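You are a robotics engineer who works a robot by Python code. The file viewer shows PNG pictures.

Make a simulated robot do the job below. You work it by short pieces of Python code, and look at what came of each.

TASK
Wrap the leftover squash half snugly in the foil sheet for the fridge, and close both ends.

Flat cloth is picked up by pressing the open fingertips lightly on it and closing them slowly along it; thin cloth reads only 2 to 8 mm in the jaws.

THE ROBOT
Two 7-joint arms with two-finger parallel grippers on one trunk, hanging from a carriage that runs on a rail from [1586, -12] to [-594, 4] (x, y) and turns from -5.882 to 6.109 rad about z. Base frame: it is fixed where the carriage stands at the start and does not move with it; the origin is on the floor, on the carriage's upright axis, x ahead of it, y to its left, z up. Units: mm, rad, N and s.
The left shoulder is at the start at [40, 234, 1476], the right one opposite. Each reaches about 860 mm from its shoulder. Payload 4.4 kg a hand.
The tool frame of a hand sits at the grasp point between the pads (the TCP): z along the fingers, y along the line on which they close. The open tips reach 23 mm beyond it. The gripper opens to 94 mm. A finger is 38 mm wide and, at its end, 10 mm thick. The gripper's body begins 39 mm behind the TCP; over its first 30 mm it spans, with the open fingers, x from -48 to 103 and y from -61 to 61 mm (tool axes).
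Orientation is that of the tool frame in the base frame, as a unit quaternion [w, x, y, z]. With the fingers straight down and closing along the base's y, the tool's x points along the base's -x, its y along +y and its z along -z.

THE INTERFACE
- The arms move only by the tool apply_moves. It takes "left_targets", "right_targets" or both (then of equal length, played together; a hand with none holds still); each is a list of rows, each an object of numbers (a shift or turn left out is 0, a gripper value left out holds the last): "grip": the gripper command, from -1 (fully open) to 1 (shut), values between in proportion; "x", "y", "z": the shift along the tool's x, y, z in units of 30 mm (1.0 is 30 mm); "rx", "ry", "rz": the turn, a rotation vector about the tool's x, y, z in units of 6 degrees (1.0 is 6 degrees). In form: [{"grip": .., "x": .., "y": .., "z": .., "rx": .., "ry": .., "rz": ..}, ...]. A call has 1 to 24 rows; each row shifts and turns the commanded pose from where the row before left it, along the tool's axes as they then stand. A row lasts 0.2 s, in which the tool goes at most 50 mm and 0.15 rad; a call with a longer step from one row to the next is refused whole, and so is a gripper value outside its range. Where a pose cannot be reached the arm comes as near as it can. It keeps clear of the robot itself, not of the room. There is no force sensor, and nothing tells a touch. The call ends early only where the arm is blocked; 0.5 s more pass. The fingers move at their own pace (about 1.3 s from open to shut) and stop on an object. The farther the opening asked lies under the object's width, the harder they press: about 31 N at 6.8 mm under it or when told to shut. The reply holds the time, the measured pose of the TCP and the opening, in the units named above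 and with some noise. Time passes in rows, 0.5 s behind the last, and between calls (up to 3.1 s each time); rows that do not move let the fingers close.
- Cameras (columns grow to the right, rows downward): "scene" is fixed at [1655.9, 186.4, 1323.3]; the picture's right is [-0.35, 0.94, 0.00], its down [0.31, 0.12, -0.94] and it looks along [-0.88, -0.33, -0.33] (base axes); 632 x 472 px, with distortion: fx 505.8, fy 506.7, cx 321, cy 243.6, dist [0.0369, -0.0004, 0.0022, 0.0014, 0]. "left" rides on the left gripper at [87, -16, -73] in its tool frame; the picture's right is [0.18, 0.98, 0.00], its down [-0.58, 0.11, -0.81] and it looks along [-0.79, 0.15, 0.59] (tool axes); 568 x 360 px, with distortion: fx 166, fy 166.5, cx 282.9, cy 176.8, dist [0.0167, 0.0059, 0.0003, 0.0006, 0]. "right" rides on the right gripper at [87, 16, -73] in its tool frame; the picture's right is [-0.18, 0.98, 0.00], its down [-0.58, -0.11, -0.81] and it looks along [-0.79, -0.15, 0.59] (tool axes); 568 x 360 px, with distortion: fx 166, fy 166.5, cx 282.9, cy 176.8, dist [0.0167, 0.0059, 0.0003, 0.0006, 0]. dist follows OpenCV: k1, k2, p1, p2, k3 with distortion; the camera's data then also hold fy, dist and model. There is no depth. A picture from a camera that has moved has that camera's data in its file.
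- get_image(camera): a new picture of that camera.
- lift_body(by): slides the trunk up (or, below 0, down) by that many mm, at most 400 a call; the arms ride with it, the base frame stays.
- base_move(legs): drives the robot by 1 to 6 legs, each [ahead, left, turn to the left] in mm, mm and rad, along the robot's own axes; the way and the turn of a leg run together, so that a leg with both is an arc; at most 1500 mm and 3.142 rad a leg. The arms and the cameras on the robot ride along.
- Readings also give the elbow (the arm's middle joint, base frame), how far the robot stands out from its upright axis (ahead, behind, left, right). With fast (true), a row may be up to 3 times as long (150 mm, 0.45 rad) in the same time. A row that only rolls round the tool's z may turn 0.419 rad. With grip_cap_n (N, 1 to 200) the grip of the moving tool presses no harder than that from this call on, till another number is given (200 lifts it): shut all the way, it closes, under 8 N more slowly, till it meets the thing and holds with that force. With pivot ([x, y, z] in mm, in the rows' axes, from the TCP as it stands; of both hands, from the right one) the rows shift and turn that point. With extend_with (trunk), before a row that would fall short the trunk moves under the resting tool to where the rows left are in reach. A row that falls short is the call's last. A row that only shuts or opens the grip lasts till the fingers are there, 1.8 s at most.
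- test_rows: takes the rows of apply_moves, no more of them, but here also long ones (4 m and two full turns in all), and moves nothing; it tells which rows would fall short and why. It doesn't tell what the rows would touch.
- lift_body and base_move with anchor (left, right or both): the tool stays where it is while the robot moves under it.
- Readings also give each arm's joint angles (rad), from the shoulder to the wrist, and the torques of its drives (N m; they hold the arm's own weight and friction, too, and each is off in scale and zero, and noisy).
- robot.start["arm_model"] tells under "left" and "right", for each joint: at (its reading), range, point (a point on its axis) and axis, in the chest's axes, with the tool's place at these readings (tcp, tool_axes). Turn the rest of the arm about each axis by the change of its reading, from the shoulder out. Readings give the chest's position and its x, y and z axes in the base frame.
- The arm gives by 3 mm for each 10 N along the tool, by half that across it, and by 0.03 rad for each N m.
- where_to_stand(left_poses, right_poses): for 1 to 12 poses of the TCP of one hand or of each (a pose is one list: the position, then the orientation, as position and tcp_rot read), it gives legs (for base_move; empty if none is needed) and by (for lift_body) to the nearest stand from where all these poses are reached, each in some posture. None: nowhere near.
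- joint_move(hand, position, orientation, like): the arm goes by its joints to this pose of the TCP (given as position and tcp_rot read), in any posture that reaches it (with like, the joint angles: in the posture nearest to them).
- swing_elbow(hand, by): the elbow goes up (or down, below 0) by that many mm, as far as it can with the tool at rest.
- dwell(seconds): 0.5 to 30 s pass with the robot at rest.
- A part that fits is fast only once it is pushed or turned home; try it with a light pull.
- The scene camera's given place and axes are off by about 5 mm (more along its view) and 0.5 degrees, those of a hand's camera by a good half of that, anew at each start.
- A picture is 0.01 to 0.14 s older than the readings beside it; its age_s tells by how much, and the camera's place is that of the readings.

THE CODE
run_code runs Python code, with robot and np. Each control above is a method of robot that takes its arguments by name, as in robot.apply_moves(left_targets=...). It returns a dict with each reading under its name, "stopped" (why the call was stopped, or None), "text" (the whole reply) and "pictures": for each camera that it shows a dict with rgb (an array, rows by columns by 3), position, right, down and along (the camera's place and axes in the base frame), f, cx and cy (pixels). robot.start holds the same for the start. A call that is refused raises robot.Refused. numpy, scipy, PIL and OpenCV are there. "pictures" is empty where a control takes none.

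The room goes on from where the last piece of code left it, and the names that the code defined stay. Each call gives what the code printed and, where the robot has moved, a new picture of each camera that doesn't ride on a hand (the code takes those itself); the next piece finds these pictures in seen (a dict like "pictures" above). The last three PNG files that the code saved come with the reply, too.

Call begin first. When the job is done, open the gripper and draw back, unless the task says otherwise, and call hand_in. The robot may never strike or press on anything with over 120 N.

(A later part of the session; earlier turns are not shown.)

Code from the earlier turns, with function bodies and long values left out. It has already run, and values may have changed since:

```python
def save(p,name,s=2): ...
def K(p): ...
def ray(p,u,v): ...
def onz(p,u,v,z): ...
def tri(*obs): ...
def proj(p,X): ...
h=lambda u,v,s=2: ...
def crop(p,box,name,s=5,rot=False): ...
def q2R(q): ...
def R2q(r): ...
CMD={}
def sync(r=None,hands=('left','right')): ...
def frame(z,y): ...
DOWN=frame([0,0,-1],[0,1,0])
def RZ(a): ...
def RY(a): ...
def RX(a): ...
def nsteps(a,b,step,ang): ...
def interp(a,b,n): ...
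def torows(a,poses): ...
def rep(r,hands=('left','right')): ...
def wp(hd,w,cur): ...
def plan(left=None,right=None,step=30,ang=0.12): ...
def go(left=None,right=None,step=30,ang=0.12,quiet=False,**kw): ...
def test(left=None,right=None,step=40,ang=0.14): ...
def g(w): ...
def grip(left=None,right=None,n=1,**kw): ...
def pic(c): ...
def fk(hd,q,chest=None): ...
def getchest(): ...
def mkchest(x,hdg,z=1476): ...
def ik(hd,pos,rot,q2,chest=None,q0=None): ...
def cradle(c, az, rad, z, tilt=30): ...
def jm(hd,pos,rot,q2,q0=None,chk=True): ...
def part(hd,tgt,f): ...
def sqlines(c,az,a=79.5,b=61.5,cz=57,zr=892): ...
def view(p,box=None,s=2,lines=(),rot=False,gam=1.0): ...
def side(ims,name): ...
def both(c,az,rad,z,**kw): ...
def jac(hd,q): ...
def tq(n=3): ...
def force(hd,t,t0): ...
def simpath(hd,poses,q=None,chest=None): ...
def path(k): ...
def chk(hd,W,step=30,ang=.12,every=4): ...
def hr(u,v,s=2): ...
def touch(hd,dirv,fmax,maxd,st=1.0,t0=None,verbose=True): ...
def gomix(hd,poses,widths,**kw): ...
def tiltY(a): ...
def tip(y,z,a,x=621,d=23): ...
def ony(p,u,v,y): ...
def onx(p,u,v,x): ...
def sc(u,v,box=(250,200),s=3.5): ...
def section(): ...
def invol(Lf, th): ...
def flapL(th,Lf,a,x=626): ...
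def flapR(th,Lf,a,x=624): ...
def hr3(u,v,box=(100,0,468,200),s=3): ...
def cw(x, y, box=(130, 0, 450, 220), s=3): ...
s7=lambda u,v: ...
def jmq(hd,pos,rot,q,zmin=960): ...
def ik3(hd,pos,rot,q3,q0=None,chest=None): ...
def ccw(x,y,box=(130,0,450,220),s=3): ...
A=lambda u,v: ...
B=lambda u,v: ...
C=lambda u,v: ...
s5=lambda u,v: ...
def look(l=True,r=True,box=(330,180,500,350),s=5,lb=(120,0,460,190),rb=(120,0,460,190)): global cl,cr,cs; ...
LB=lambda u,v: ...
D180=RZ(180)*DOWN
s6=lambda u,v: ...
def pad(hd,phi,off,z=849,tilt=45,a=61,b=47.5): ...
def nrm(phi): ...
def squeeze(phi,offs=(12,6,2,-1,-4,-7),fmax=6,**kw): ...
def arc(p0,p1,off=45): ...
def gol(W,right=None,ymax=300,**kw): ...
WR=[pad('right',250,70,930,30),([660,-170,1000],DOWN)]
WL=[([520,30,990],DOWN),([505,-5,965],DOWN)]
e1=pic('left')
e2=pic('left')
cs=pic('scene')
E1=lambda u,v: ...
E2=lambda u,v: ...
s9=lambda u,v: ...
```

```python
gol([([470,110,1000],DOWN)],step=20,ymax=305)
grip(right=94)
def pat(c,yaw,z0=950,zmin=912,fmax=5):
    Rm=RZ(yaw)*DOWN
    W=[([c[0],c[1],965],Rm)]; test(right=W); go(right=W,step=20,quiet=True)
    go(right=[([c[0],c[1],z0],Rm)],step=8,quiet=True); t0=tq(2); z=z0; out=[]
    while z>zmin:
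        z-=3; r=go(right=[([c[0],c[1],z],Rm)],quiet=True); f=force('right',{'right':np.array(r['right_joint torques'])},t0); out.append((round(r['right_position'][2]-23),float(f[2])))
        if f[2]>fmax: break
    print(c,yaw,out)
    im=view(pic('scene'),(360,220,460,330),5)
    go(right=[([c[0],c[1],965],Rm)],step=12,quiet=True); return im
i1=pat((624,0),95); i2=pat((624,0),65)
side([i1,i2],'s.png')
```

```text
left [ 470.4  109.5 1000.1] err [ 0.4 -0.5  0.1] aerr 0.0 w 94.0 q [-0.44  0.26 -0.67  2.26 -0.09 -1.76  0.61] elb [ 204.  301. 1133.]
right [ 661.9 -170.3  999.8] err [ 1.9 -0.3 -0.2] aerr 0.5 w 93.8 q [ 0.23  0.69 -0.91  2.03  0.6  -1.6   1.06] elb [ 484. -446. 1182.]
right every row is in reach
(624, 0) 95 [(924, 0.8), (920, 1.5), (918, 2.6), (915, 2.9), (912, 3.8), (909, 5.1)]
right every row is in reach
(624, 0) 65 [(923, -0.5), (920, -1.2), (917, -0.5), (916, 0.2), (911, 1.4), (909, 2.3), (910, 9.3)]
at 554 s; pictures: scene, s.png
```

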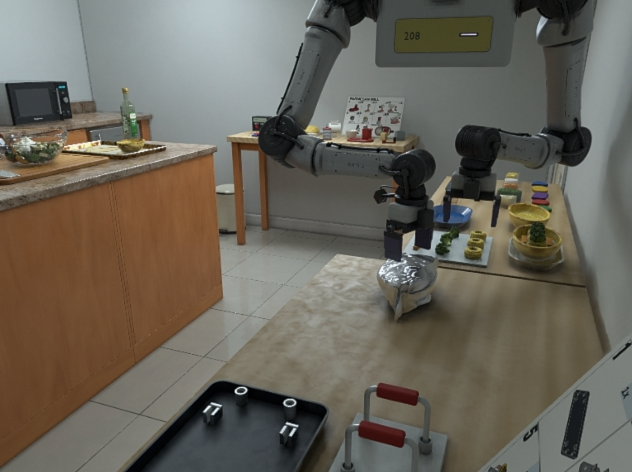

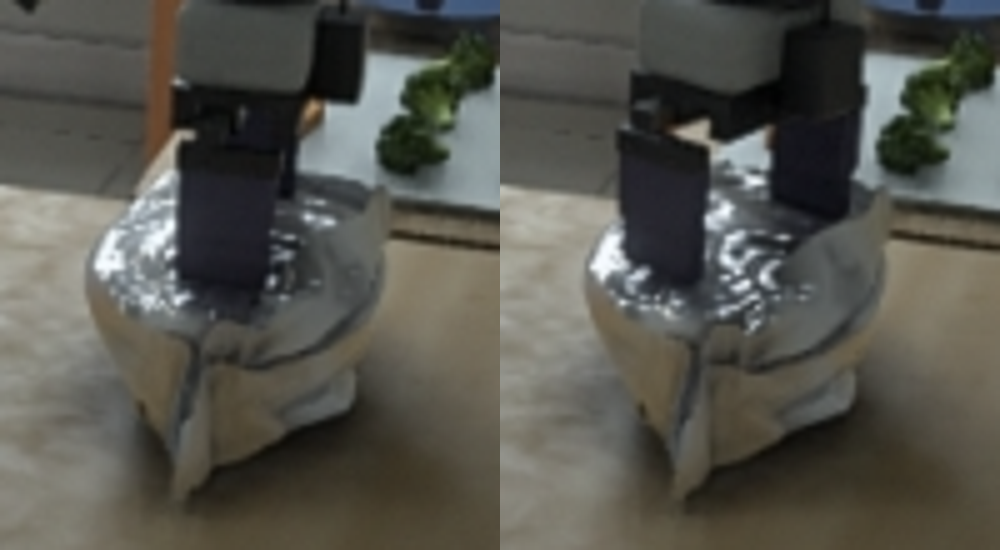

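```python
i1=pat((620,3),38,z0=946,fmax=4); i2=pat((626,1),3,z0=946,fmax=4); i3=pat((628,0),-30,z0=946,fmax=4)
side([i1,i2,i3],'s.png')
go(right=[([700,-60,990],DOWN)],step=20)
cs=pic('scene'); view(cs,(360,230,460,330),9).save('s2.png')
```

```text
right every row is in reach
(620, 3) 38 [(918, 2.2), (916, 2.9), (914, 1.8), (910, 0.5), (909, 5.3)]
right every row is in reach
(626, 1) 3 [(919, 0.8), (918, -0.3), (913, -1.2), (912, -0.4), (908, -0.3), (905, 3.4), (905, 11.2)]
right every row is in reach
(628, 0) -30 [(920, 0.3), (916, 0.9), (913, 0.4), (911, 1.8), (909, 1.3), (907, 4.4)]
right [702.  -60.4 989.3] err [ 2.  -0.4 -0.7] aerr 0.7 w 93.8 q [ 0.31  0.35 -0.91  1.79  0.46 -1.7   1.02] elb [ 516. -327. 1139.]
at 578 s; pictures: scene, s.png, s2.png
```

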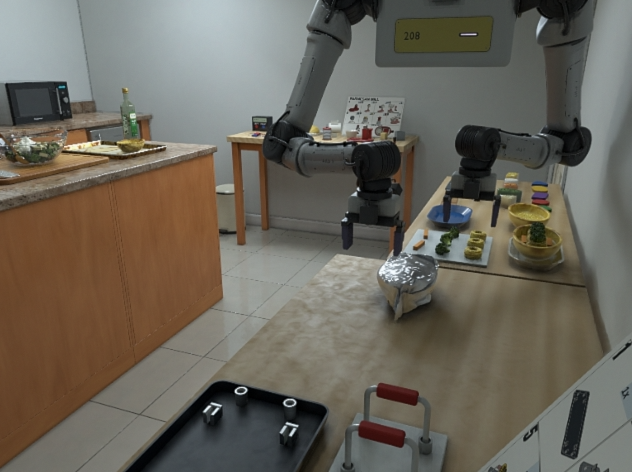

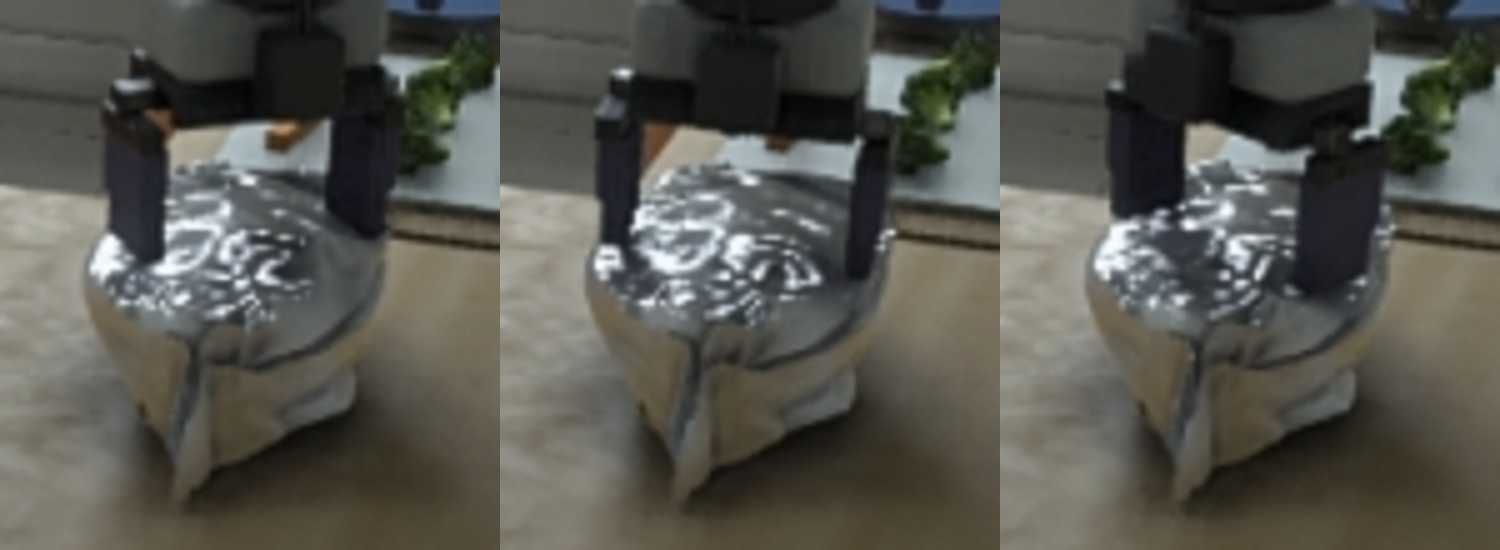

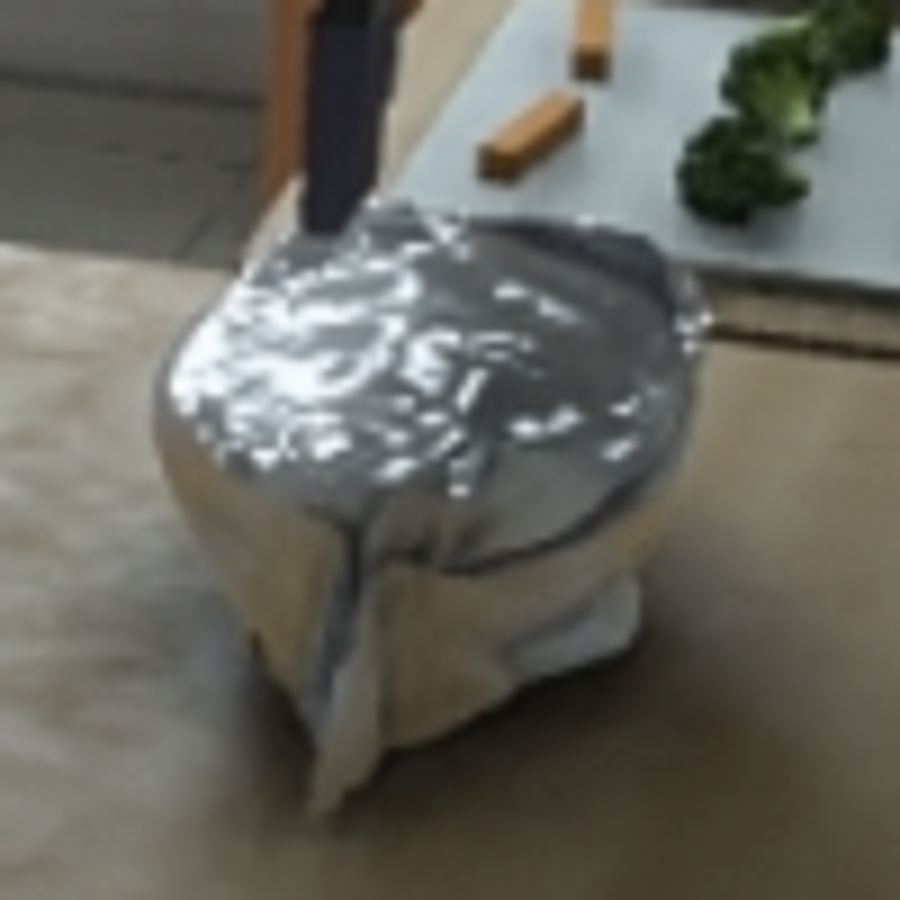

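```python
W=[([760,-20,1000],RZ(90)*DOWN),([760,5,965],D180)]
chk('right',W); test(right=W); go(right=W,step=20)
gol([([500,-20,965],DOWN)],step=20)
f1=pic('right'); view(f1,(180,0,400,170),5,gam=.8,rot=True).save('r1.png')
e1=pic('left'); view(e1,(180,0,400,170),5,gam=.8,rot=True).save('l1.png')
```

```text
right n 28 max elb y -287.0 max wrist y 5.0 min margin [1.49 0.69 0.93 0.73 1.93 0.32 1.22] end [ 0.89  0.29 -1.63  1.44  0.93 -1.26 -1.79] [ 670. -287. 1244.]
right every row is in reach
right [761.6   4.9 962.9] err [ 1.6 -0.1 -2.1] aerr 0.5 w 93.8 q [ 0.88  0.28 -1.62  1.44  0.93 -1.28 -1.79] elb [ 674. -288. 1238.]
left [500.3 -20.1 967.4] err [ 0.3 -0.1  2.4] aerr 0.1 w 94.0 q [-0.31 -0.03 -0.84  1.91 -0.25 -1.71  0.7 ] elb [ 256.  193. 1113.]
at 587 s; pictures: scene, r1.png, l1.png
```

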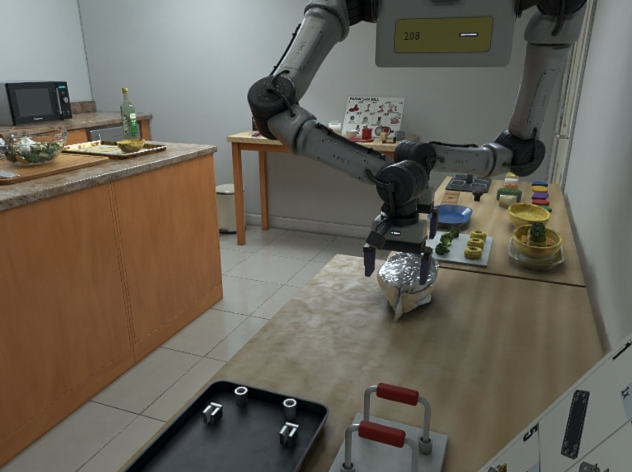

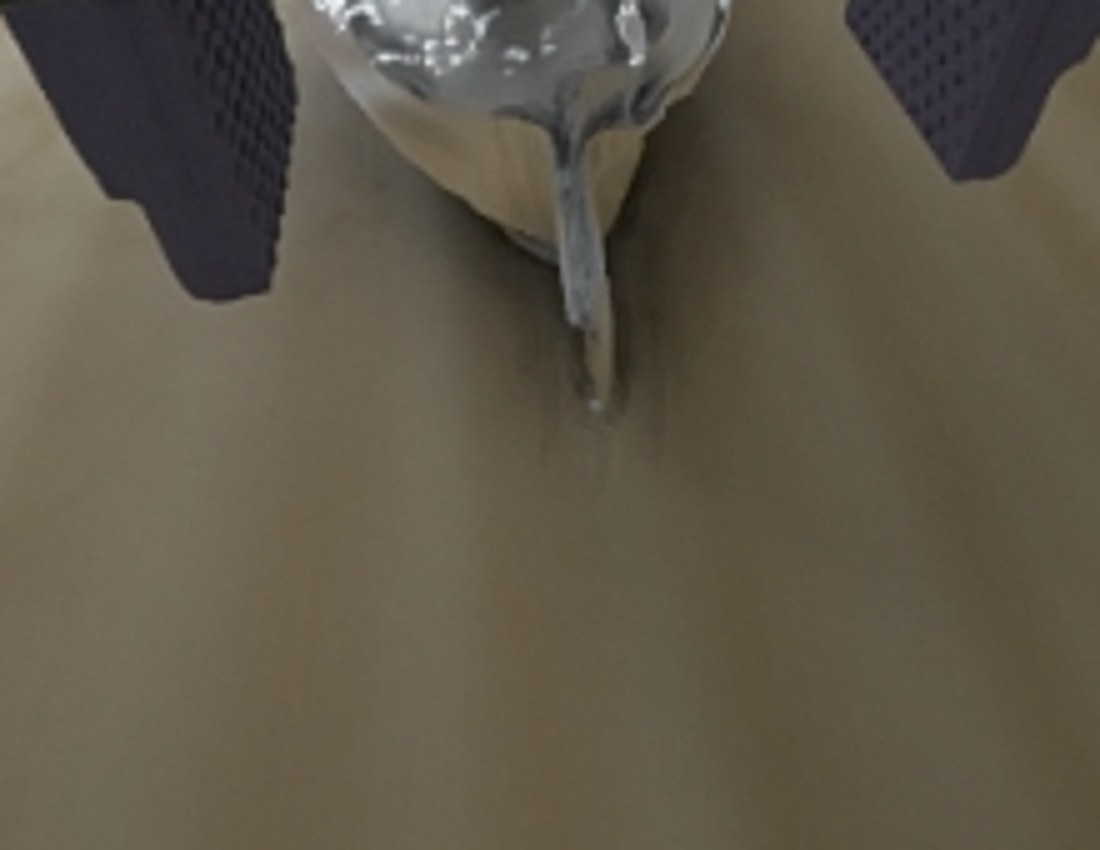

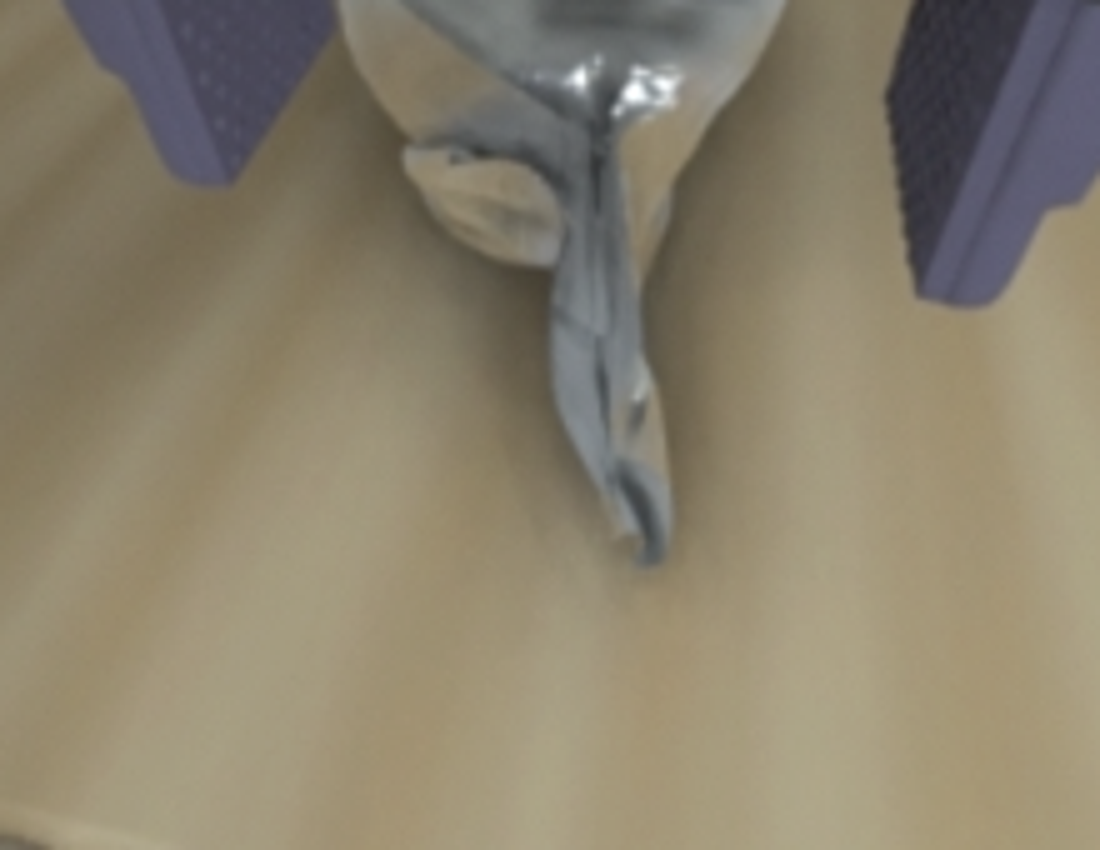

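```python
print('far root',tri((f1,*E1(570,140)),(cs,*s9(352,530))),'far tip',tri((f1,*E1(597,410)),(cs,*s9(318,812))))
print('near root',tri((e1,*E1(602,125)),(e2,*E2(820,355))),'near tip',tri((e1,*E1(650,565)),(e2,*E2(885,815))))
NR=np.array([534,-17.]); FR=np.array([717,3.])
def cr_(root,az,rad,z,t=15): return cradle(root,az,rad,z,t)
WL=[cr_(NR,190,30,930),cr_(NR,190,18,880),cr_(NR,190,13,869)]; WR=[cr_(FR,5,30,930),cr_(FR,5,18,880),cr_(FR,5,13,869)]
chk('left',WL);chk('right',WR);test(left=WL,right=WR)
```

```text
far root (array([730. ,   6.8, 900.9]), [1.8, 1.8]) far tip (array([758.5,   7.5, 844.4]), [0.9, 0.9])
near root (array([533.2, -17.4, 906.7]), [0.3, 0.3]) near tip (array([477.9, -37.3, 844.3]), [0.8, 0.8])
left n 6 max elb y 201.0 max wrist y -22.0 min margin [0.79 0.39 1.7  0.63 2.37 0.4  2.  ] end [-0.3  -0.01 -0.83  1.59 -0.45 -1.25  1.  ] [ 259.  199. 1111.]
right n 6 max elb y -233.0 max wrist y 9.0 min margin [1.92 0.54 0.94 0.98 1.68 0.71 0.83] end [ 0.76  0.14 -1.63  1.02  1.16 -1.19 -2.17] [ 641. -233. 1203.]
left every row is in reach
right every row is in reach
at 587 s; pictures: scene
```

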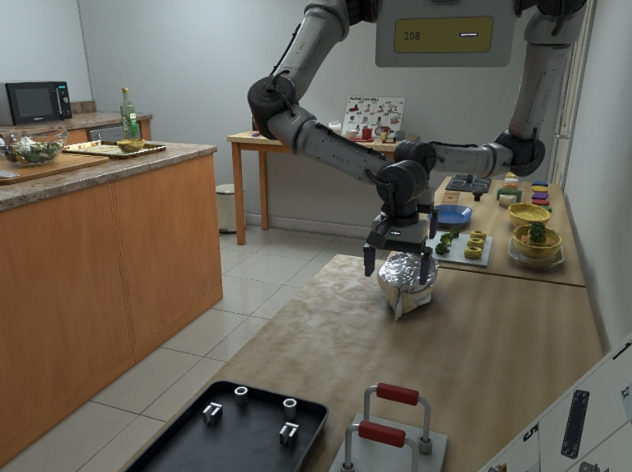

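```python
FR=np.array([717,5.])
WR=[cr_(FR,4,30,930),cr_(FR,4,18,880),cr_(FR,4,13,870)]
gol(WL[:1],right=WR[:1],step=15,quiet=True); t0=tq(2)
gol(WL[1:],right=WR[1:],step=7); t=tq(1); print(force('left',t,t0),force('right',t,t0))
grip(left=0,right=0,n=16); grip(left=0,right=0); t=tq(1); print(force('left',t,t0),force('right',t,t0))
look(box=(340,220,480,340),s=7)
```

```text
left [520.4 -19.1 870.1] err [-0.8  0.2  1.1] aerr 0.3 w 94.0 q [-0.3  -0.01 -0.84  1.59 -0.45 -1.25  1.  ] elb [ 259.  199. 1113.]
right [731.3   5.6 868.7] err [ 1.3 -0.3 -1.3] aerr 0.6 w 93.8 q [ 0.76  0.13 -1.61  1.    1.15 -1.2  -2.17] elb [ 641. -234. 1201.]
[-1.3 -0.4  0.9] [ 0.6 -0.6  1.2]
left [522.3 -19.9 869.5] err [ 1.1 -0.6  0.5] aerr 0.1 w 2.0 q [-0.3  -0.01 -0.84  1.59 -0.45 -1.25  1.  ] elb [ 259.  201. 1111.]
right [731.8   5.5 869. ] err [ 1.8 -0.4 -1. ] aerr 0.6 w 2.2 q [ 0.76  0.13 -1.61  1.    1.15 -1.2  -2.17] elb [ 638. -233. 1203.]
left [522.3 -19.9 869.5] err [ 1.1 -0.6  0.5] aerr 0.2 w 2.0 q [-0.3  -0.01 -0.84  1.59 -0.45 -1.25  1.  ] elb [ 259.  201. 1111.]
right [731.7   5.5 869. ] err [ 1.7 -0.4 -1. ] aerr 0.6 w 2.2 q [ 0.76  0.13 -1.61  1.    1.15 -1.2  -2.17] elb [ 638. -233. 1203.]
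[-0.7 -0.1  1.4] [ 0.3 -1.5  3.8]
at 598 s; pictures: scene, s.png, l.png, r.png
```

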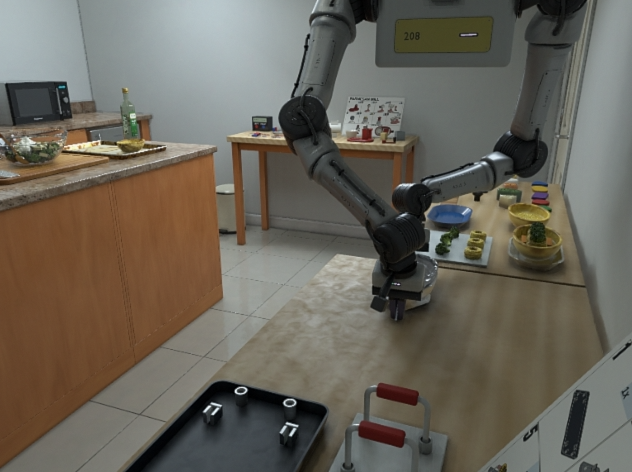

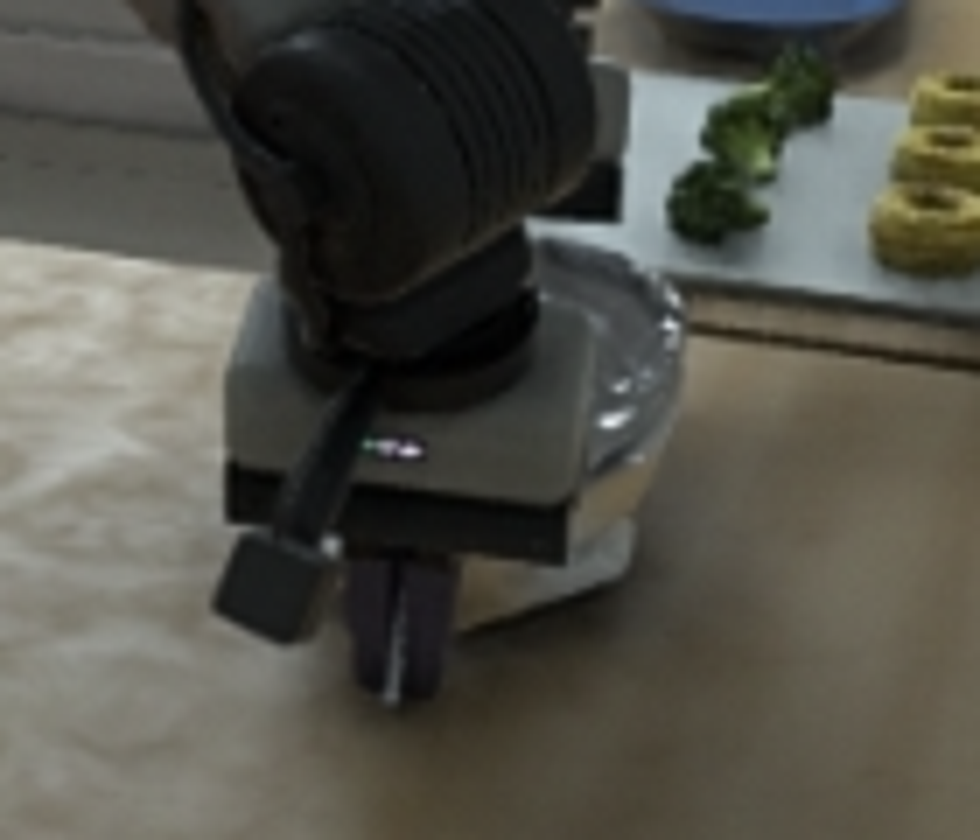

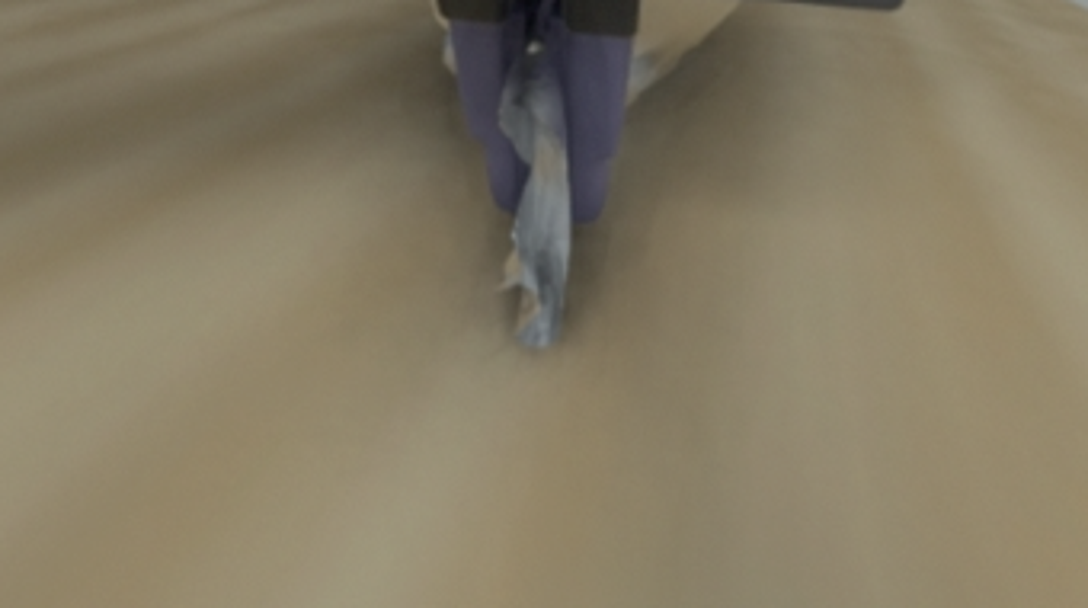

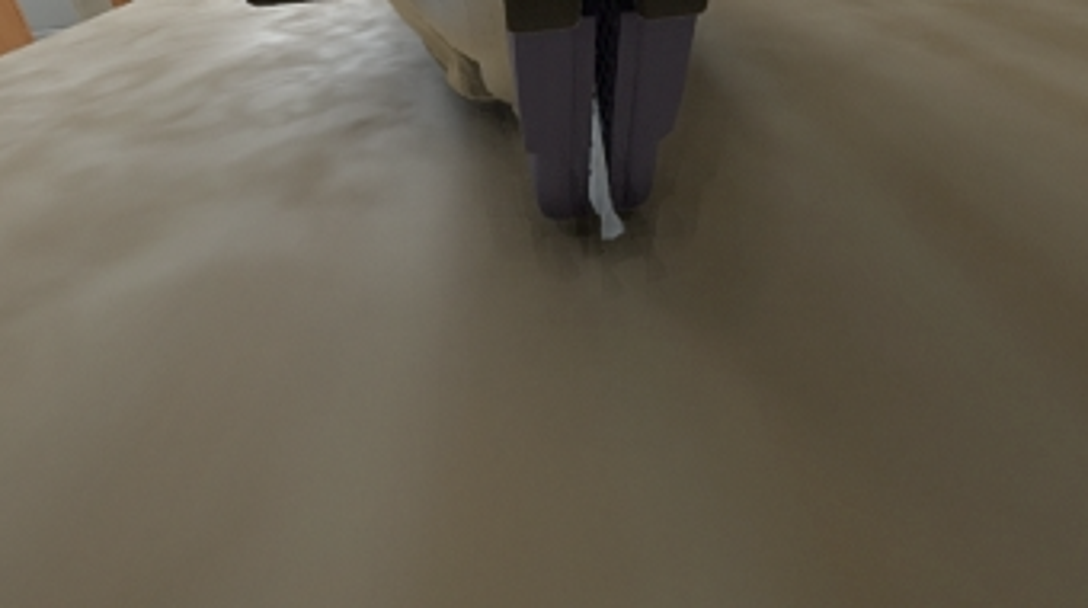

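```python
def foldpose(root,psi,th,rho,z,t=0):
    e=root+rho*nrm(psi)[:2]; return cradle(e,th,19,z,t)
grip(left=30,n=2)
gol([foldpose(NR,190,190,20,874)],step=6)
grip(left=0,n=5); grip(left=0)
i1=view(pic('left'),(180,0,400,190),3,gam=.8,rot=True)
WL=[foldpose(NR,190-50*f,190-110*f,20-1*f,874+2*f) for f in np.linspace(0,1,12)[1:]]
chk('left',WL); test(left=WL)
i1.save('l.png')
```

```text
left [522.2 -19.8 869.5] err [ 1.  -0.5  0.5] aerr 0.3 w 30.2 q [-0.3  -0.01 -0.84  1.59 -0.45 -1.25  1.  ] elb [ 259.  201. 1111.]
left [495.6 -23.7 874.3] err [0.  0.1 0.3] aerr 0.3 w 30.2 q [-0.3  -0.04 -0.78  1.62 -0.24 -1.42  0.88] elb [ 257.  188. 1112.]
left [495.2 -24.2 874.2] err [-0.4 -0.4  0.2] aerr 0.3 w 1.6 q [-0.3  -0.05 -0.78  1.61 -0.25 -1.43  0.88] elb [ 261.  187. 1112.]
left [495.2 -24.2 874.2] err [-0.4 -0.4  0.2] aerr 0.3 w 1.6 q [-0.3  -0.05 -0.78  1.61 -0.25 -1.43  0.88] elb [ 261.  187. 1112.]
left n 22 max elb y 310.0 max wrist y 14.0 min margin [0.86 0.38 1.25 0.85 2.64 0.54 2.19] end [ 0.16  0.27 -1.32  1.66  0.22 -1.44 -0.53] [ 405.  310. 1112.]
left every row is in reach
at 607 s; pictures: scene, l.png
```

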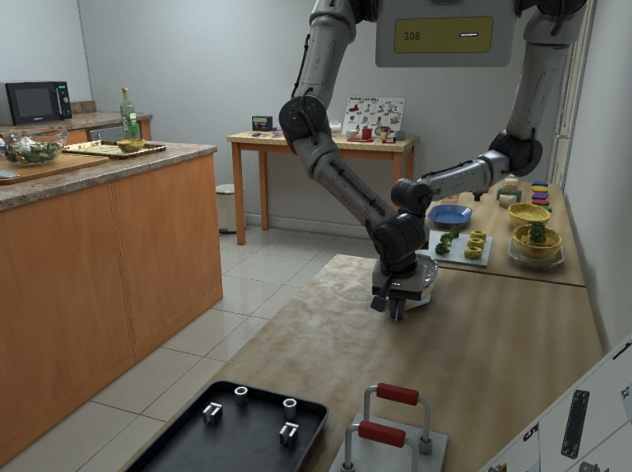

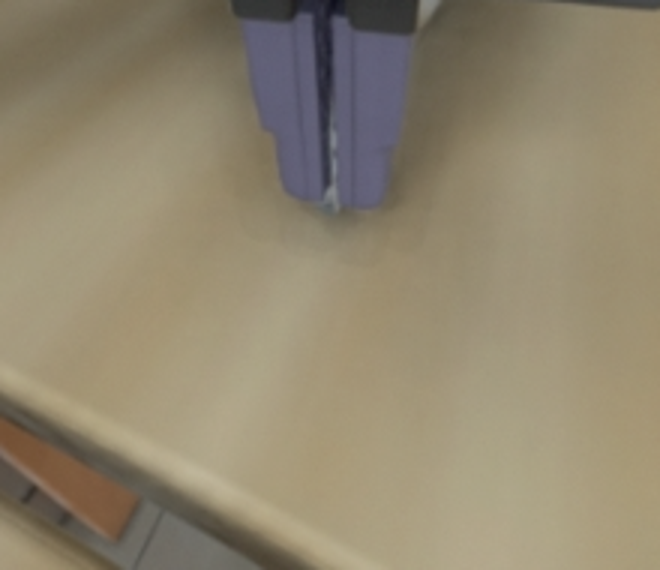

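```python
t0=tq(2)
gol(WL[:6],step=5,ang=.08); t=tq(1); print(force('left',t,t0),force('right',t,t0))
i1=view(pic('left'),(140,0,440,190),2.2,gam=.8,rot=True)
r=gol(WL[6:9],step=5,ang=.08); t=tq(1); print(force('left',t,t0),force('right',t,t0))
i2=view(pic('left'),(140,0,440,190),2.2,gam=.8,rot=True); side([i1,i2],'l.png')
chk('left',WL[9:])
```

```text
left [503.3   2.9 877.3] err [ 0.1 -0.4  2.2] aerr 0.3 w 1.6 q [-0.08  0.18 -1.07  1.66  0.01 -1.47  0.13] elb [ 330.  271. 1100.]
[-2.  -3.2 -0.2] [-0.1  0.   0.2]
left [513.6  11.5 876.6] err [-0.6 -0.1  1. ] aerr 0.3 w 1.6 q [ 0.06  0.24 -1.21  1.67  0.14 -1.46 -0.26] elb [ 374.  300. 1106.]
[-3.7 -4.3 -2.5] [-0.4 -0.4 -0.6]
left n 4 max elb y 310.0 max wrist y 14.0 min margin [1.23 0.65 1.25 0.85 2.64 0.56 2.47] end [ 0.15  0.27 -1.31  1.66  0.22 -1.44 -0.53] [ 405.  310. 1112.]
at 615 s; pictures: scene, l.png
```

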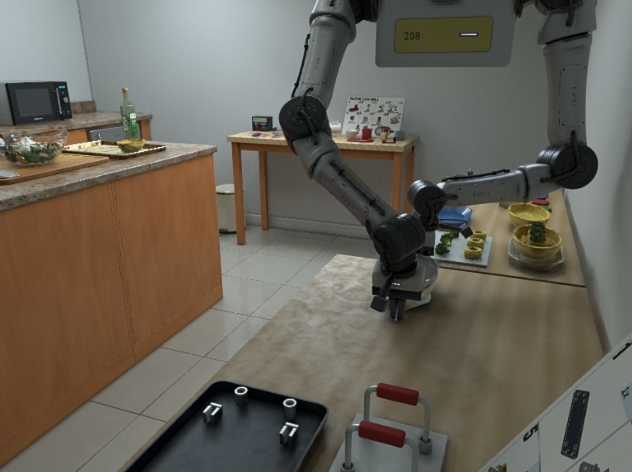

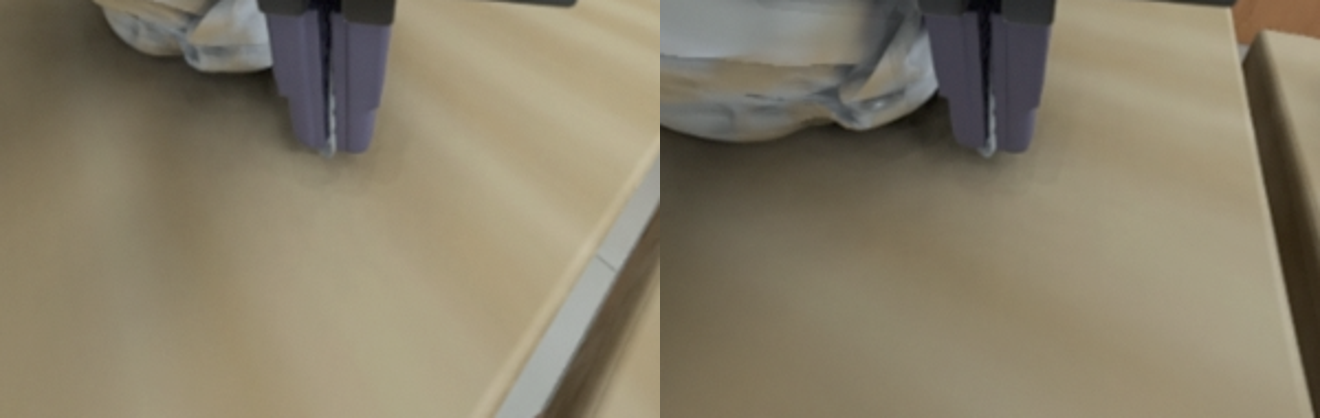

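```python
grip(right=30,n=2)
go(right=[foldpose(FR,4,4,16,874)],step=6)
grip(right=0,n=5); grip(right=0)
WR=[foldpose(FR,4-42*f,4-88*f,16+1*f,874+2*f) for f in np.linspace(0,1,11)[1:]]
chk('right',WR); test(right=WR)
t0=tq(2)
go(right=WR[:5],step=5,ang=.08); t=tq(1); print(force('left',t,t0),force('right',t,t0))
i1=view(pic('right'),(140,0,440,190),2.2,gam=.8,rot=True)
go(right=WR[5:],step=5,ang=.08); t=tq(1); print(force('left',t,t0),force('right',t,t0))
i2=view(pic('right'),(140,0,440,190),2.2,gam=.8,rot=True); side([i1,i2],'r.png')
view(pic('scene'),(340,220,480,340),7).save('s.png')
```

```text
right [731.    4.6 868.1] err [ 1.  -1.3 -1.9] aerr 0.6 w 30.1 q [ 0.76  0.13 -1.61  1.    1.15 -1.2  -2.17] elb [ 637. -231. 1204.]
right [752.8   5.2 871.8] err [ 0.9 -2.2 -2.2] aerr 0.7 w 30.1 q [ 0.79  0.18 -1.69  1.13  0.9  -1.08 -1.95] elb [ 645. -248. 1208.]
right [753.    5.5 871.8] err [ 1.1 -1.9 -2.2] aerr 0.7 w 2.0 q [ 0.79  0.18 -1.69  1.13  0.9  -1.08 -1.95] elb [ 645. -248. 1208.]
right [753.    5.5 871.8] err [ 1.1 -1.9 -2.2] aerr 0.7 w 2.0 q [ 0.79  0.18 -1.69  1.13  0.9  -1.08 -1.95] elb [ 645. -248. 1208.]
right n 20 max elb y -252.0 max wrist y 5.0 min margin [1.72 0.59 0.89 1.12 1.97 0.77 1.13] end [ 0.57  0.27 -1.35  1.29  0.66 -1.24 -0.53] [ 591. -289. 1168.]
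right every row is in reach
right [748.3 -13.2 874.2] err [ 1.  -1.2 -0.8] aerr 0.5 w 2.0 q [ 0.69  0.24 -1.52  1.2   0.79 -1.16 -1.26] elb [ 625. -272. 1188.]
[ 0.1 -0.  -0.3] [ 1.   0.3 -0.6]
right [733.  -25.9 875.5] err [ 0.6 -1.5 -0.5] aerr 0.4 w 2.0 q [ 0.58  0.27 -1.36  1.28  0.66 -1.24 -0.53] elb [ 593. -288. 1171.]
[ 0.1  0.1 -0.2] [1.2 0.2 1.2]
at 627 s; pictures: scene, r.png, s.png
```

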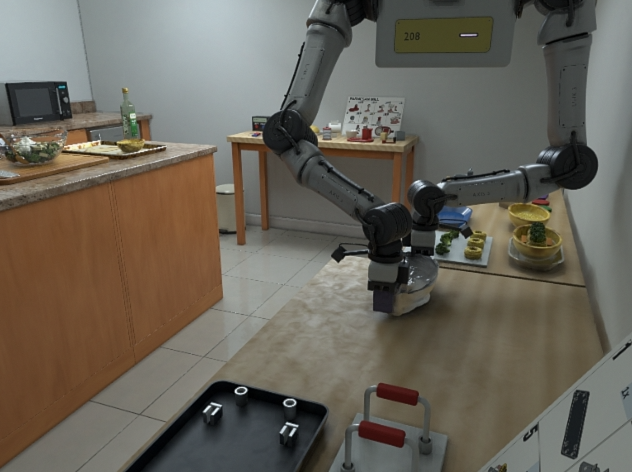

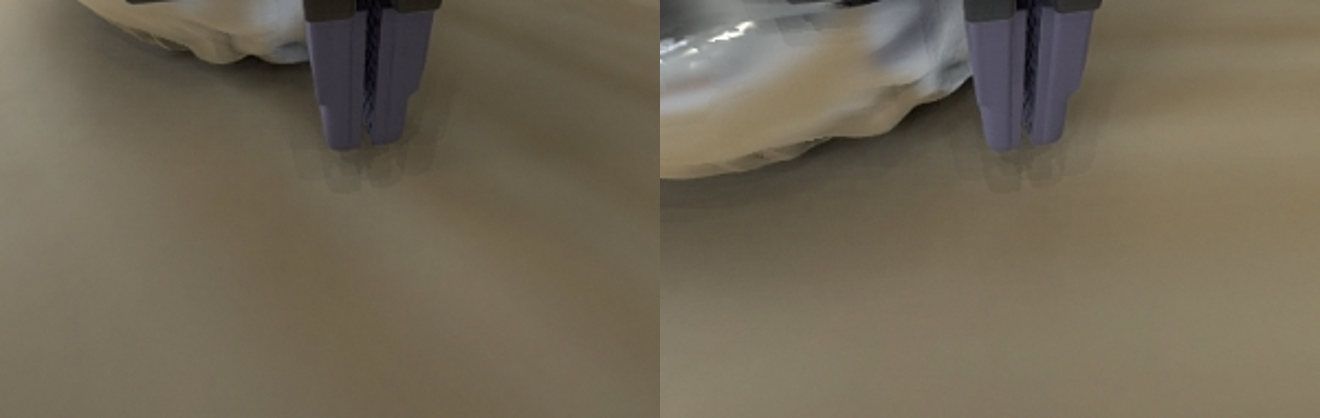

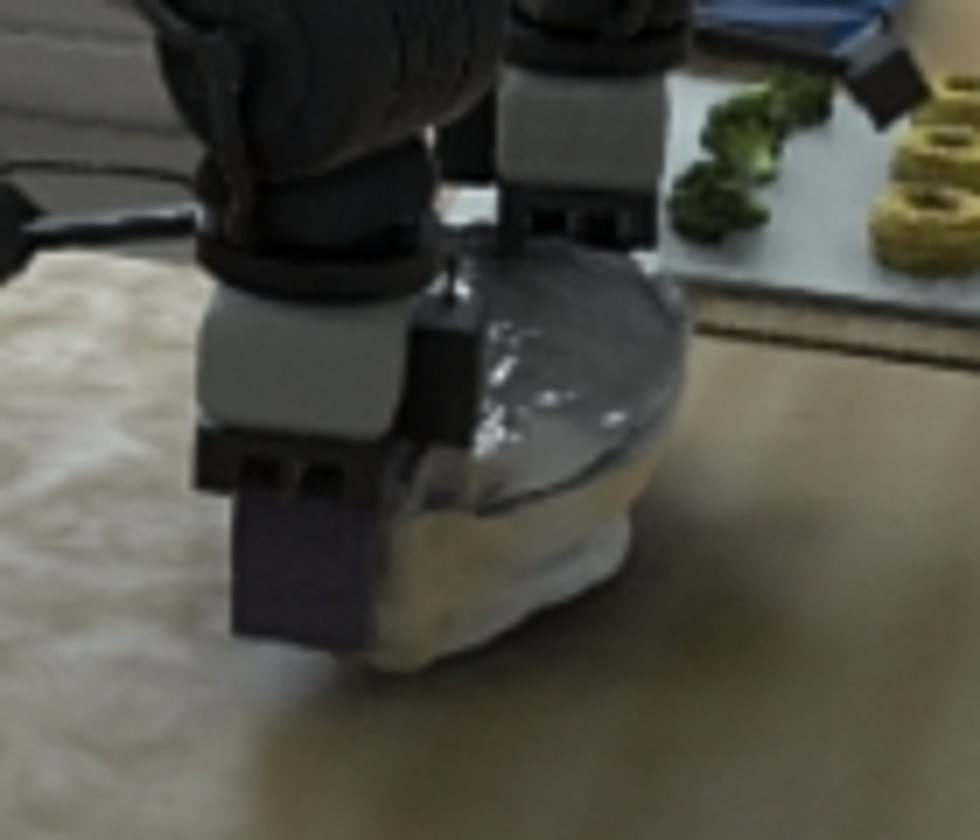

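```python
grip(left=11,right=11,n=2)
pl_,pr_=CMD['left'][0],CMD['right'][0]
gol([pl_+[-2,0,8],pl_+[-2,0,45],pl_+[-5,-5,95]],right=[pr_+[2,0,8],pr_+[2,0,45],pr_+[5,0,95]],step=7,ymax=320)
WL=[([500,-5,972],DOWN)]; WR=[([755,0,968],D180)]
chk('left',WL); chk('right',WR)
gol(WL,right=WR,step=20,ymax=320); grip(left=94,right=94)
f1=pic('right'); view(f1,(180,0,400,170),5,gam=.8,rot=True).save('r1.png')
e1=pic('left'); view(e1,(180,0,400,170),5,gam=.8,rot=True).save('l1.png')
cs=pic('scene'); view(cs,(360,230,460,330),9).save('s2.png')
```

```text
left [513.5  11.5 876.6] err [-0.7 -0.1  1. ] aerr 0.3 w 10.5 q [ 0.06  0.24 -1.22  1.67  0.14 -1.46 -0.27] elb [ 374.  300. 1104.]
right [733.1 -25.6 875.4] err [ 0.7 -1.2 -0.6] aerr 0.5 w 11.1 q [ 0.58  0.27 -1.36  1.28  0.66 -1.24 -0.53] elb [ 593. -288. 1171.]
left [508.1   6.9 971.7] err [-1.1  0.3  1.1] aerr 0.3 w 10.5 q [ 0.07  0.26 -1.22  1.97  0.16 -1.75 -0.22] elb [ 381.  304. 1106.]
right [739.5 -23.7 970.1] err [ 2.1  0.7 -0.9] aerr 0.5 w 11.1 q [ 0.65  0.36 -1.31  1.58  0.72 -1.47 -0.45] elb [ 612. -318. 1190.]
left n 12 max elb y 300.0 max wrist y 6.0 min margin [0.86 0.43 1.38 0.55 2.66 0.24 2.28] end [-0.29  0.03 -0.85  1.96 -0.2  -1.74  0.73] [ 260.  216. 1110.]
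right n 13 max elb y -295.0 max wrist y -0.0 min margin [1.81 0.71 0.94 0.93 1.94 0.56 1.23] end [ 0.88  0.31 -1.63  1.49  0.92 -1.28 -1.77] [ 669. -295. 1241.]
left [499.7  -6.1 972.6] err [-0.3 -1.1  0.6] aerr 0.2 w 10.5 q [-0.29  0.03 -0.86  1.96 -0.2  -1.74  0.73] elb [ 263.  217. 1111.]
right [757.8   1.2 967. ] err [ 2.8  1.2 -1. ] aerr 0.7 w 11.1 q [ 0.88  0.3  -1.61  1.46  0.92 -1.3  -1.78] elb [ 667. -292. 1238.]
left [498.9  -5.  973.8] err [-1.1 -0.   1.8] aerr 0.2 w 93.5 q [-0.29  0.03 -0.86  1.96 -0.2  -1.74  0.73] elb [ 260.  215. 1110.]
right [ 7.574e+02 -3.000e-01  9.666e+02] err [ 2.4 -0.3 -1.4] aerr 0.7 w 94.1 q [ 0.87  0.3  -1.61  1.46  0.92 -1.3  -1.78] elb [ 667. -292. 1238.]
at 637 s; pictures: scene, r1.png, l1.png, s2.png
```

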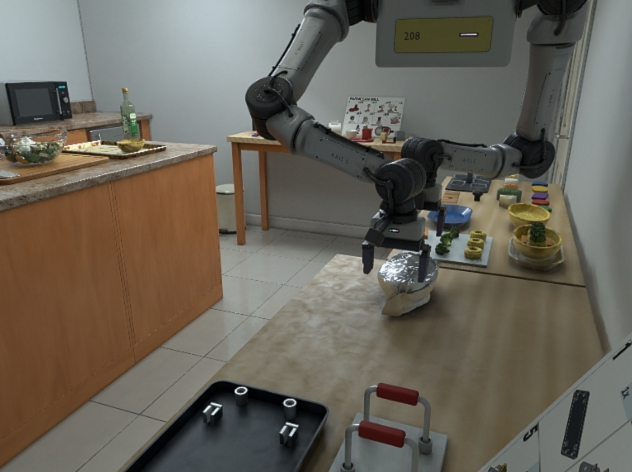

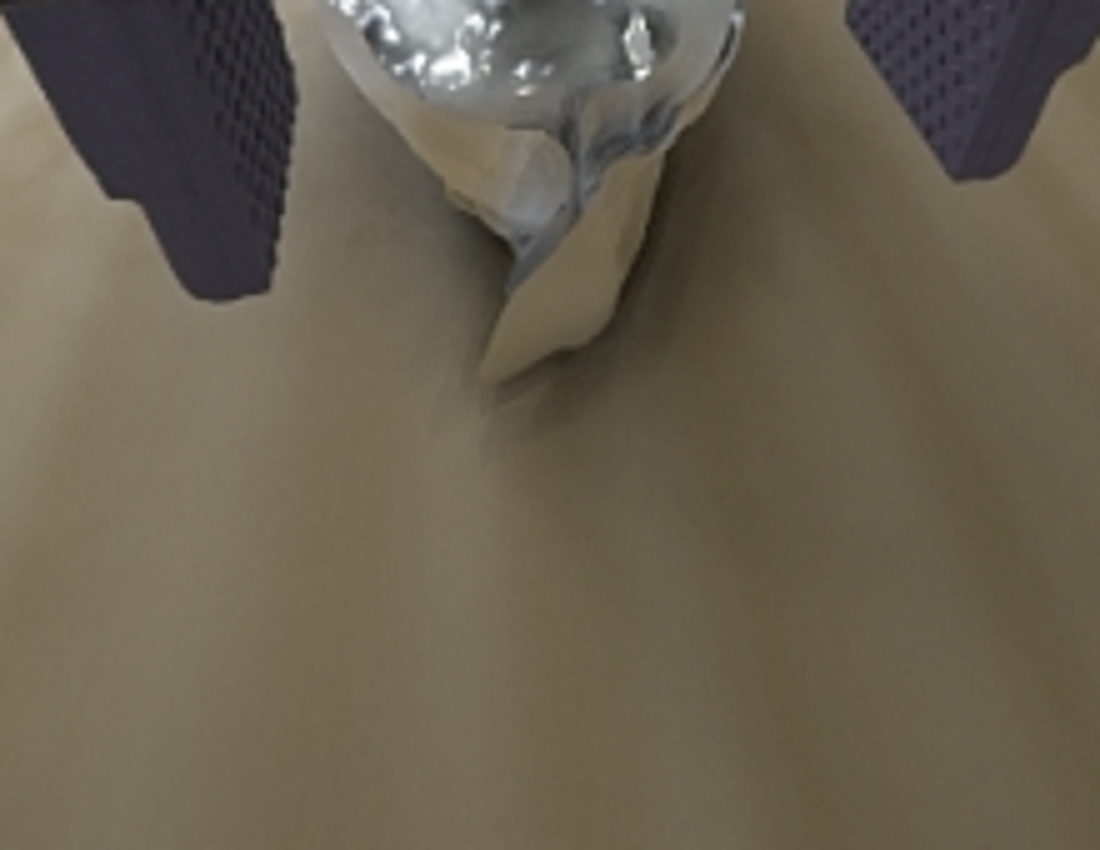

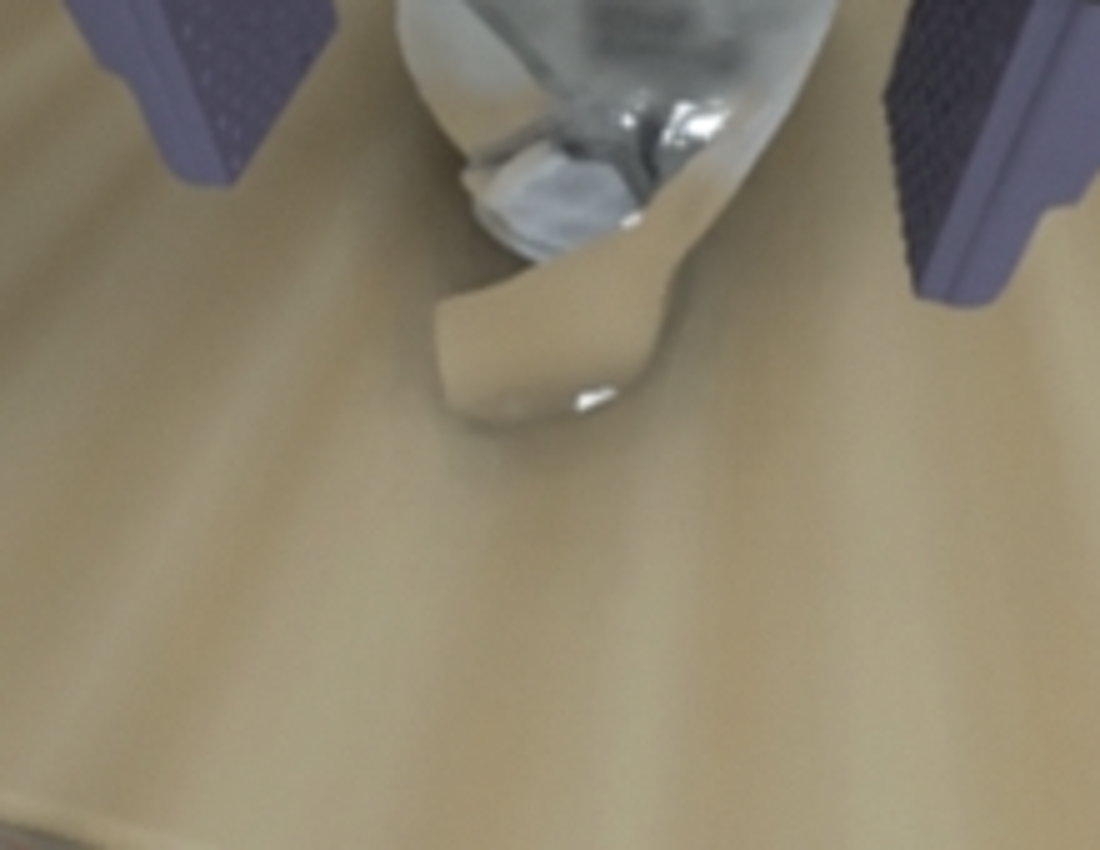

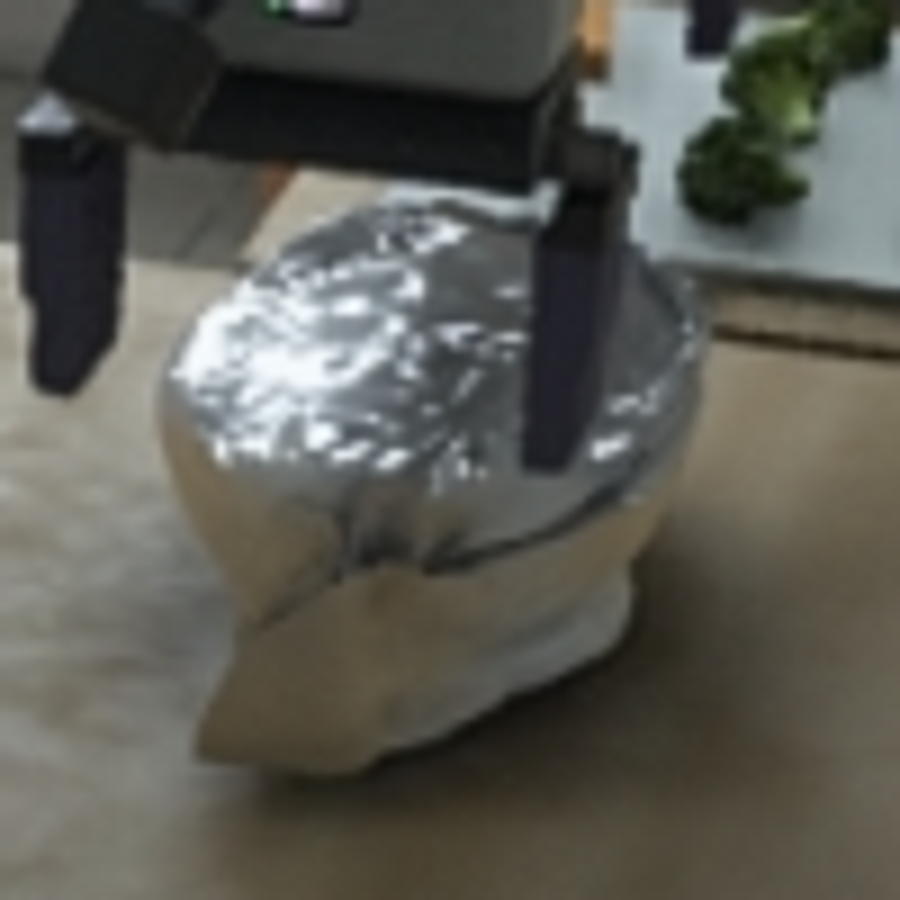

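```python
import inspect
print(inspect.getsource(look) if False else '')
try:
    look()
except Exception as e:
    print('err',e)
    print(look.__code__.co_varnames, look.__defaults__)
print(CMD)
```

```text
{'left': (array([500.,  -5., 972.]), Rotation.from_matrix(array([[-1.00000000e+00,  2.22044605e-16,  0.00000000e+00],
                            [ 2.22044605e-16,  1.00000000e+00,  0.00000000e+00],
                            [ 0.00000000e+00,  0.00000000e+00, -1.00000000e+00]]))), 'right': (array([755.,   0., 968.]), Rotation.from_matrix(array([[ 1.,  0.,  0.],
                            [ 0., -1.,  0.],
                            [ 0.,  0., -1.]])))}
at 637 s; pictures: s.png, l.png, r.png
```

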